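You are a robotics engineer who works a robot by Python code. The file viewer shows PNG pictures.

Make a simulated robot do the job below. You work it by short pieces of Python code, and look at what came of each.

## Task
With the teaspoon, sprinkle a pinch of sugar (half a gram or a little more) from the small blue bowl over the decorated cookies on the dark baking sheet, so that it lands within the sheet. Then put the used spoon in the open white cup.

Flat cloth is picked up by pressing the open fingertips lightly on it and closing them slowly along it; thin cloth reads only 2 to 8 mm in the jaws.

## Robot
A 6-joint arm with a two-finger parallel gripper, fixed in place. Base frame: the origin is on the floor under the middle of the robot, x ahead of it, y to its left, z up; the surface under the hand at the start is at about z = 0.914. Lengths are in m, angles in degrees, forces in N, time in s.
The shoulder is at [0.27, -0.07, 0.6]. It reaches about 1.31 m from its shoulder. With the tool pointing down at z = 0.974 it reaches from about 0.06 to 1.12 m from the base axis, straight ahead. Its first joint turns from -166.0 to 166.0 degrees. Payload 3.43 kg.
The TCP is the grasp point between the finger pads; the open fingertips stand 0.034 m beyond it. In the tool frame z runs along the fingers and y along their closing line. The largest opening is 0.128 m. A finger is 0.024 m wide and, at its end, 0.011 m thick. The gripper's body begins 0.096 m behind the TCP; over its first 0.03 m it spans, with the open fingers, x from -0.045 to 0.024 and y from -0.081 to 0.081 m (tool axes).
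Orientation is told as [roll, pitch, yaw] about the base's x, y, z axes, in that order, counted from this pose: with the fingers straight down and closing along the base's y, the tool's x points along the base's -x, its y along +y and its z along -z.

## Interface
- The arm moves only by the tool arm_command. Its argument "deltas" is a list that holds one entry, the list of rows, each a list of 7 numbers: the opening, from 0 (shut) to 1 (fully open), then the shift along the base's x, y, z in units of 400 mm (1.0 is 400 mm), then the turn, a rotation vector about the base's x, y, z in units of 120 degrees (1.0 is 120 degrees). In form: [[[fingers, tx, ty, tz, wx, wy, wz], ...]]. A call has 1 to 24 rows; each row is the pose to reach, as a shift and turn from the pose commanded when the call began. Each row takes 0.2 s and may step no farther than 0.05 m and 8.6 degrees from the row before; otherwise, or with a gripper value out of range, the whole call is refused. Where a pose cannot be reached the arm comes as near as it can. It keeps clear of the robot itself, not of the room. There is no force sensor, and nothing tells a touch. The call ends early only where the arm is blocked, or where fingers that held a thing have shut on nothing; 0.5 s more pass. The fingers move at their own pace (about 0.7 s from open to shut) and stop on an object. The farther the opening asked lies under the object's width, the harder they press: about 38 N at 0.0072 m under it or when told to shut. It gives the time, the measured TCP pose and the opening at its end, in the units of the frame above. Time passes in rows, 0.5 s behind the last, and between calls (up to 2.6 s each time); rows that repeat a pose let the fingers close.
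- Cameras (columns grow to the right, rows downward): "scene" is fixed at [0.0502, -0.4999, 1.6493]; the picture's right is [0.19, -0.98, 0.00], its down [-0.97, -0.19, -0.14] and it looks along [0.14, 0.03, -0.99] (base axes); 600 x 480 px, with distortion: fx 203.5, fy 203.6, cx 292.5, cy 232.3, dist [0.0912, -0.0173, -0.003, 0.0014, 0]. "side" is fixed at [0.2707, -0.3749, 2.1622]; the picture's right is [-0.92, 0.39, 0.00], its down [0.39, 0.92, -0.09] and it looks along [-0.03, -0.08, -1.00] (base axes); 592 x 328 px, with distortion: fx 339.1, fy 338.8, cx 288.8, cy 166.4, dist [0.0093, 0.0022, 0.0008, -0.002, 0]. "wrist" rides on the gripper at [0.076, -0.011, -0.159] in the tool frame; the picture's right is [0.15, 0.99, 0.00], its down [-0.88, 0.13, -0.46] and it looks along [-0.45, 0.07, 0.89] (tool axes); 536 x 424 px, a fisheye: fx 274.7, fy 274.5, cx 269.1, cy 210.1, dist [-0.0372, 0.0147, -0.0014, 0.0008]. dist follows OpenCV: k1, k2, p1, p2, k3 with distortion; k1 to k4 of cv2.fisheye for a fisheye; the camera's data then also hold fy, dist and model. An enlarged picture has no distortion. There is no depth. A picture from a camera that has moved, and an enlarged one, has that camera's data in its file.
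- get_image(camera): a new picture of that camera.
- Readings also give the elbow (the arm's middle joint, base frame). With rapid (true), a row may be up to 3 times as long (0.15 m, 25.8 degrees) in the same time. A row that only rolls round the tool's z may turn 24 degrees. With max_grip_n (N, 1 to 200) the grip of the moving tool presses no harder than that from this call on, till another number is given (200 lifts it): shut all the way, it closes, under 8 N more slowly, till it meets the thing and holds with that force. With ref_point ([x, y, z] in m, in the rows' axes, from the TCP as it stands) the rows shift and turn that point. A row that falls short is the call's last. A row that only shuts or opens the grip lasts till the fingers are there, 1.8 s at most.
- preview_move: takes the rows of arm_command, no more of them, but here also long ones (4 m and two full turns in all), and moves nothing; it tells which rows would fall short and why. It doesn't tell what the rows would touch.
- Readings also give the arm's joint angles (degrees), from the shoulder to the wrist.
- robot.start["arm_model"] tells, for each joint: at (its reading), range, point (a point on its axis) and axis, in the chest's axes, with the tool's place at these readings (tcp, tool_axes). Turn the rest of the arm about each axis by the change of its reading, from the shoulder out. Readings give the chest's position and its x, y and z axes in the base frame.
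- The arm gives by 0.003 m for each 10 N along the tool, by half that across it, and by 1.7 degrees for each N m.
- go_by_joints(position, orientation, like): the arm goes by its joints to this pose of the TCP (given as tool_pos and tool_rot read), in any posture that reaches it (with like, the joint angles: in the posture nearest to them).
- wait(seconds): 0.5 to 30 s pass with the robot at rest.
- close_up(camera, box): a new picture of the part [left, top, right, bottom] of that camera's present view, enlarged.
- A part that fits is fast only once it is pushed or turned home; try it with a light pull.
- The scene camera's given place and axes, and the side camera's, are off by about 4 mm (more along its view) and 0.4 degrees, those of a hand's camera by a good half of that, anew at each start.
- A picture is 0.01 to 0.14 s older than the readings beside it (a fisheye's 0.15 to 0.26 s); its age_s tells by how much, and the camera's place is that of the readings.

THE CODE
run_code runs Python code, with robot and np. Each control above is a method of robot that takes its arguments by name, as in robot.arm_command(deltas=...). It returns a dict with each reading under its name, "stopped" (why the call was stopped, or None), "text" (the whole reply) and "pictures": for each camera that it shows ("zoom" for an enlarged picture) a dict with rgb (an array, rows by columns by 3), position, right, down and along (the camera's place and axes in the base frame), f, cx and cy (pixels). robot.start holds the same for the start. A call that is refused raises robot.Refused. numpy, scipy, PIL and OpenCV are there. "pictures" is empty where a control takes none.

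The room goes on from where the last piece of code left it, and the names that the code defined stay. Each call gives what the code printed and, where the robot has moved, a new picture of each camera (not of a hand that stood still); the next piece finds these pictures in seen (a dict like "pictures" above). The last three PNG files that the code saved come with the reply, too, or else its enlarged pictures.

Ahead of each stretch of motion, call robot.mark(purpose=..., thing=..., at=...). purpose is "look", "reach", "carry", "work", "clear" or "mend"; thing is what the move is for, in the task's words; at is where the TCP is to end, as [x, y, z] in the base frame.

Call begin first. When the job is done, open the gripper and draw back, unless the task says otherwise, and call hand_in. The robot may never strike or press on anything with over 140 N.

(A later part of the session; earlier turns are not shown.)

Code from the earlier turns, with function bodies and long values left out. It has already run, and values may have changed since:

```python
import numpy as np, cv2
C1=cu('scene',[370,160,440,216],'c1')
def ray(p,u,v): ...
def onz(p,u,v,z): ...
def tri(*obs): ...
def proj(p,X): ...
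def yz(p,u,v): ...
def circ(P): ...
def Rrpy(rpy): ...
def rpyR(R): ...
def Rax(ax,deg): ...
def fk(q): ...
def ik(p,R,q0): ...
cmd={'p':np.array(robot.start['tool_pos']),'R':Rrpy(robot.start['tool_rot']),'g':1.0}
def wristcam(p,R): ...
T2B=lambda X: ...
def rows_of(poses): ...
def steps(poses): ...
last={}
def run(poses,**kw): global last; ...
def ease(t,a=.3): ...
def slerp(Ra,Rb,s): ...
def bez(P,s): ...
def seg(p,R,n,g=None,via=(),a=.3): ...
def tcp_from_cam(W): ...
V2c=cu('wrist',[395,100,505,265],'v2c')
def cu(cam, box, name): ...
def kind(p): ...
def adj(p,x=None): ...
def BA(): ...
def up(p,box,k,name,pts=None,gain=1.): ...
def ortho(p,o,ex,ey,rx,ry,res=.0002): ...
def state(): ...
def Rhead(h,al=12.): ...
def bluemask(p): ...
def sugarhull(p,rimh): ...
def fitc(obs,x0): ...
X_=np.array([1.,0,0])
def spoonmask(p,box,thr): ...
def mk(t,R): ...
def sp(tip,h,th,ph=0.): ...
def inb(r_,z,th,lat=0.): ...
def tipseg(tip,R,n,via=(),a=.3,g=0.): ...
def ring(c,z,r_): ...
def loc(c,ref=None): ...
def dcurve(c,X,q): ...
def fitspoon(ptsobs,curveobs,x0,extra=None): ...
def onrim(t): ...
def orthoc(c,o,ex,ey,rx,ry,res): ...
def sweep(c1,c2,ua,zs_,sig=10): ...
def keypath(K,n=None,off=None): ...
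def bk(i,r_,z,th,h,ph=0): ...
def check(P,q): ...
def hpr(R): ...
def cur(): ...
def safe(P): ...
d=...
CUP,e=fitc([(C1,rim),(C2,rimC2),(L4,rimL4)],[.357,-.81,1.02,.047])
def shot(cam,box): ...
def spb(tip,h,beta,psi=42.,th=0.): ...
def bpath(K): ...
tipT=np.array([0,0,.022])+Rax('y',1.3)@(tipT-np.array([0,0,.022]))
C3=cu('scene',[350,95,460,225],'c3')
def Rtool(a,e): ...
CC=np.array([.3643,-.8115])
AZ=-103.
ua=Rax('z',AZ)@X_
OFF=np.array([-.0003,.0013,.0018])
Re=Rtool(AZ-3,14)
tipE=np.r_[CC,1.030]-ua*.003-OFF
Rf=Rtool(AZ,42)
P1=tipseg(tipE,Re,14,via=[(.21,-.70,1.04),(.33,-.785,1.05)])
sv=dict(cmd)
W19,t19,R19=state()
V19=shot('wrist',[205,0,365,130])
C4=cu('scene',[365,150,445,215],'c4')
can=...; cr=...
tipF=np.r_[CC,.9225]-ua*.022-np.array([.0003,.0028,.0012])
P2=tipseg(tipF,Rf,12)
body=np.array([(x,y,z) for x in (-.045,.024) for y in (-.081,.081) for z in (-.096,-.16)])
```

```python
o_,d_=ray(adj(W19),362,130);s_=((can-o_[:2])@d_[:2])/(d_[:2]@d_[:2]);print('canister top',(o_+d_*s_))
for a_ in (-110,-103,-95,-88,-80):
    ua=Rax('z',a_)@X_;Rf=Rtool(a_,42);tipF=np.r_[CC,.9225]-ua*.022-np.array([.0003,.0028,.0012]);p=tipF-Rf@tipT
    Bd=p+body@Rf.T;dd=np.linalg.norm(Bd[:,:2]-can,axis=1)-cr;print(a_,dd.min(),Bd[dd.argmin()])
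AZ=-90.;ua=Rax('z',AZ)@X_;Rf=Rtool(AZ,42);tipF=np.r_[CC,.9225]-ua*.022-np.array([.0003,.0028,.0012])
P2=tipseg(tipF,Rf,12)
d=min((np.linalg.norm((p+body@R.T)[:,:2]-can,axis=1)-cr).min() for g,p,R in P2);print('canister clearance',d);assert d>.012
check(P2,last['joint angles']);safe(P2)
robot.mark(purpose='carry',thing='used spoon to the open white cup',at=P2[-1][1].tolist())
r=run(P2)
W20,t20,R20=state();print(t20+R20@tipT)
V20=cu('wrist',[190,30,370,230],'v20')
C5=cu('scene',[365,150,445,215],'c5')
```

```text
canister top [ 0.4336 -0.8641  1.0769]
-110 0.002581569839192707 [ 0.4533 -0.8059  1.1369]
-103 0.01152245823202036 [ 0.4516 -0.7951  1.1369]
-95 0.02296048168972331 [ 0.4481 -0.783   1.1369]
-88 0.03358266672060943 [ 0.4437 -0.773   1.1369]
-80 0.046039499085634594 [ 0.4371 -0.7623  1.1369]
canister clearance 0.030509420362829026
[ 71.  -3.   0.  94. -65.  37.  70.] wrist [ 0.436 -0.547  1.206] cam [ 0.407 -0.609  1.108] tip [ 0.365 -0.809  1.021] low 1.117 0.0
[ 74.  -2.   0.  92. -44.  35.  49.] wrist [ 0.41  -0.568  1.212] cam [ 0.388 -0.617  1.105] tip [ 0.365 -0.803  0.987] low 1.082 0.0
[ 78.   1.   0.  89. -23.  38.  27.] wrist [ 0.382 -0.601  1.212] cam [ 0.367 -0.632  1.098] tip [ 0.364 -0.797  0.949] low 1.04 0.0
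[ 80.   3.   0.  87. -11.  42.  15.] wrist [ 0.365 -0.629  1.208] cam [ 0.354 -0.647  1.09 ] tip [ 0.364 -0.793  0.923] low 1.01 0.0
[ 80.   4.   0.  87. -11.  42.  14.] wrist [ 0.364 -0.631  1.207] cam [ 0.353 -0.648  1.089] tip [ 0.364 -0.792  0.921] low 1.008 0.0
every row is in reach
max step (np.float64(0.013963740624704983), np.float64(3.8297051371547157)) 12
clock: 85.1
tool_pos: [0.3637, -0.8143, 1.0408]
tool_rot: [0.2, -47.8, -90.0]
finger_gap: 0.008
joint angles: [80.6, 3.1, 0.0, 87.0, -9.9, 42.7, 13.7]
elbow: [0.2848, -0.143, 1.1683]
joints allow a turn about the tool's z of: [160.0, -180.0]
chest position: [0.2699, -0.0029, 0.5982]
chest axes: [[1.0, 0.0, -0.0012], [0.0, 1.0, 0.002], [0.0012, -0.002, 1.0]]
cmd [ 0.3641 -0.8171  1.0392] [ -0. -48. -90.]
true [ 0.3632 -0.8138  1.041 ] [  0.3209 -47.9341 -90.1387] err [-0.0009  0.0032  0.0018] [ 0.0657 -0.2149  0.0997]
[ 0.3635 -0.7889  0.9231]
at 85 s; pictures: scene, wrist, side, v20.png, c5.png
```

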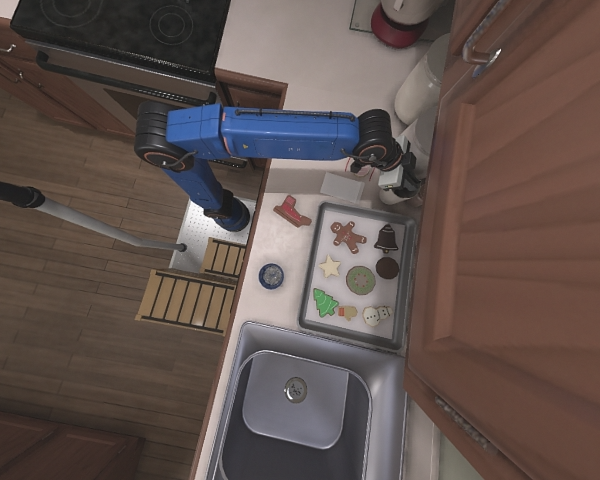

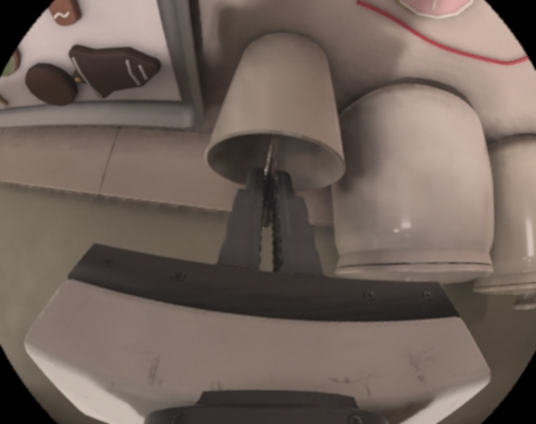

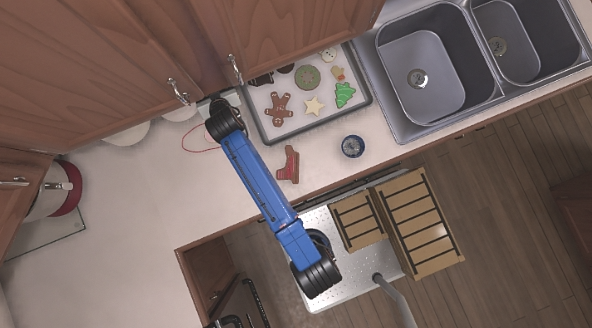

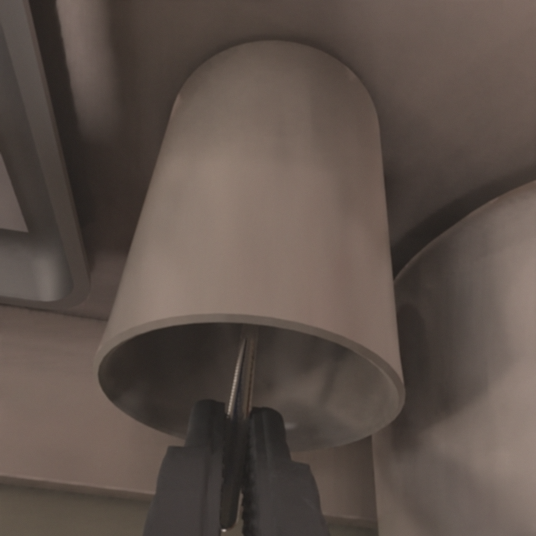

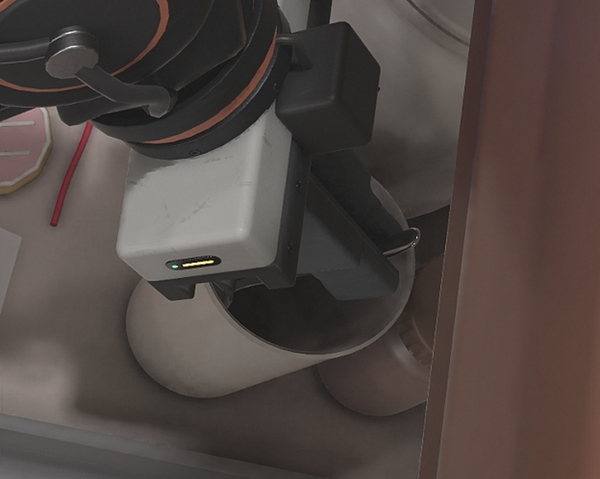

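```python
p0=cmd['p'].copy();pr=p0+[0,.001,-.003];pe=np.array([.385,-.60,1.10]);Rend=Rtool(-90,38)
P=[(0.,pr,Rf),(.17,pr,Rf),(.17,pr,Rf)]
n=11
for i in range(1,n+1):
    s=ease(i/n);P.append((.17+.83*ease((i-5)/5),bez([pr,pr-Rf[:,2]*.08,pe],s),slerp(Rf,Rend,s)))
check(P,last['joint angles']);safe(P)
robot.mark(purpose='clear',thing='used spoon in the open white cup',at=pe.tolist())
r=run(P)
V21=cu('wrist',[190,60,370,230],'v21')
C6=cu('scene',[370,160,440,216],'c6')
A2=cu('scene',[230,100,450,360],'a2')
```

```text
[ 80.   3.   0.  88. -11.  42.  14.] wrist [ 0.364 -0.63   1.204] cam [ 0.353 -0.647  1.086] tip [ 0.364 -0.791  0.918] low 1.005 0.0
[ 80.   2.   0.  88. -11.  42.  15.] wrist [ 0.364 -0.619  1.211] cam [ 0.353 -0.637  1.093] tip [ 0.364 -0.782  0.926] low 1.013 0.0
[ 79.  -4.   0.  91. -13.  44.  17.] wrist [ 0.368 -0.554  1.237] cam [ 0.357 -0.575  1.119] tip [ 0.368 -0.725  0.956] low 1.043 0.0
[ 74. -13.   0.  98. -17.  46.  22.] wrist [ 0.378 -0.457  1.252] cam [ 0.367 -0.481  1.135] tip [ 0.378 -0.634  0.976] low 1.064 0.0
[ 71. -17.   0. 101. -21.  47.  26.] wrist [ 0.385 -0.402  1.255] cam [ 0.374 -0.428  1.138] tip [ 0.385 -0.584  0.981] low 1.07 0.0
[ 71. -17.   0. 101. -21.  47.  26.] wrist [ 0.385 -0.402  1.255] cam [ 0.374 -0.428  1.138] tip [ 0.385 -0.584  0.981] low 1.07 0.0
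every row is in reach
max step (np.float64(0.034770716679372204), np.float64(0.5194805194805218)) 14
clock: 88.6
tool_pos: [0.3843, -0.5989, 1.104]
tool_rot: [-0.1, -51.7, -90.1]
finger_gap: 0.1277
joint angles: [70.9, -17.5, 0.0, 100.8, -20.1, 48.4, 25.8]
elbow: [0.2258, 0.0511, 1.1591]
joints allow a turn about the tool's z of: [140.0, -190.0]
chest position: [0.2706, -0.0005, 0.5987]
chest axes: [[1.0, 0.0, -0.0011], [0.0, 1.0, 0.001], [0.0011, -0.001, 1.0]]
cmd [ 0.385 -0.6    1.1  ] [  0. -52. -90.]
at 89 s; pictures: scene, wrist, side, v21.png, c6.png, a2.png
```

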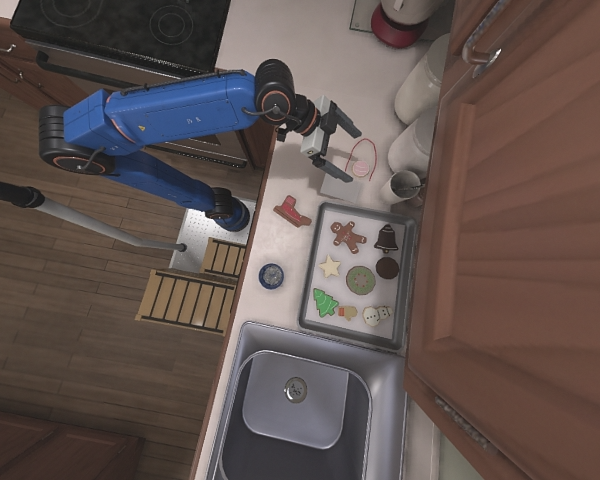

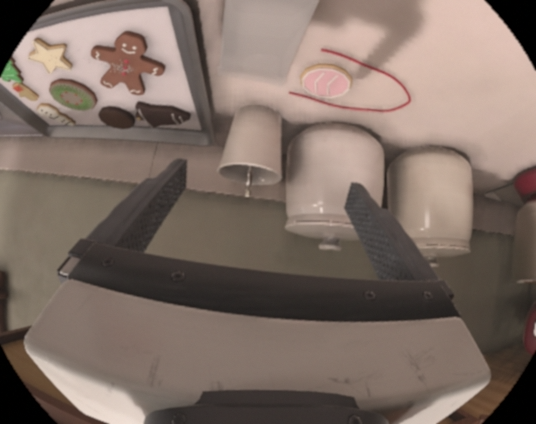

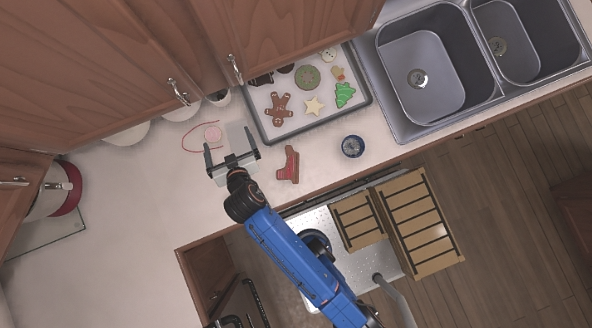

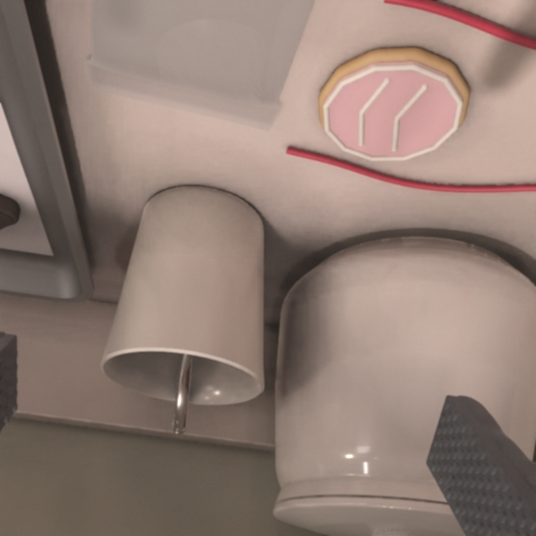

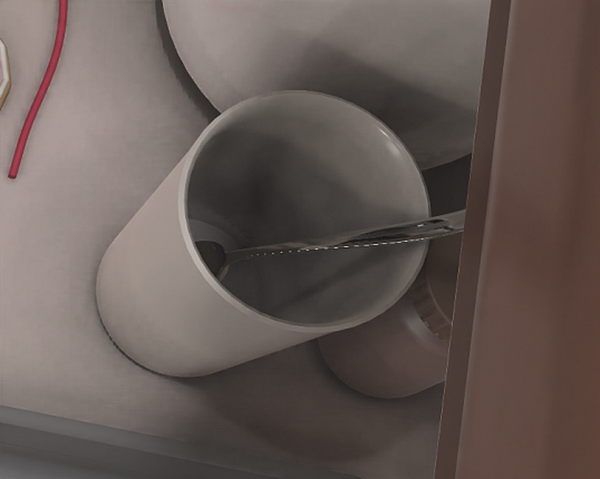

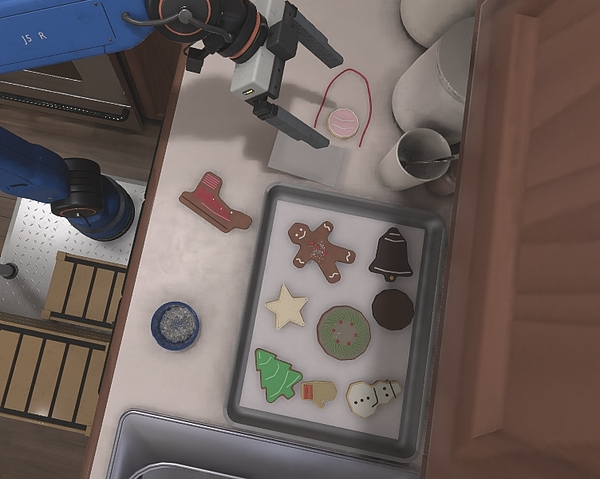

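```python
E1=cu('scene',[246,244,316,300],'e1')
E2=cu('scene',[232,276,302,332],'e2')
E3=cu('scene',[328,222,372,258],'e3')
```

```text
at 89 s; pictures: e1.png, e2.png, e3.png
```

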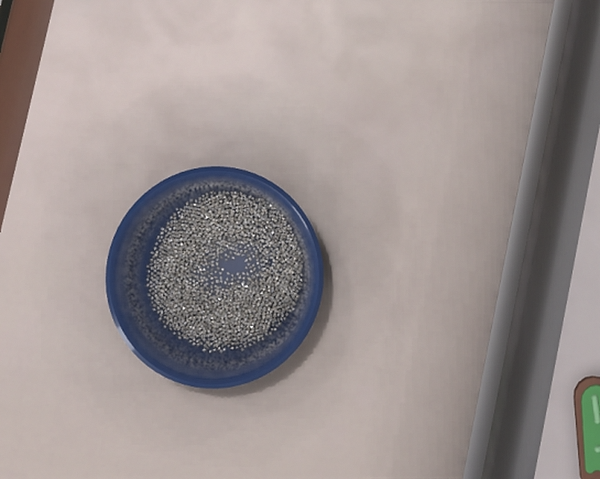

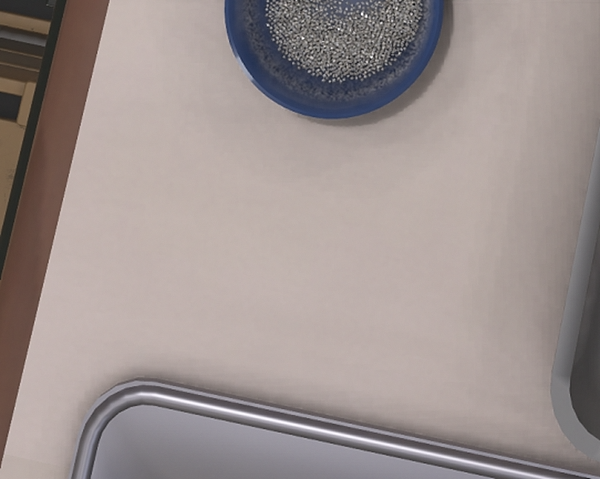

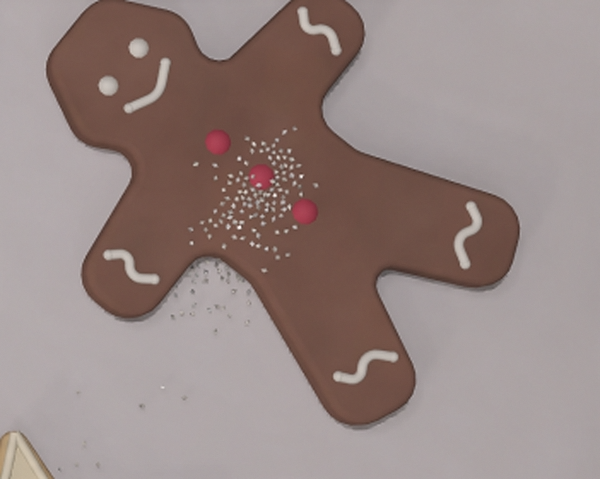

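Request:
hand_in()

```text
Handed in.
```

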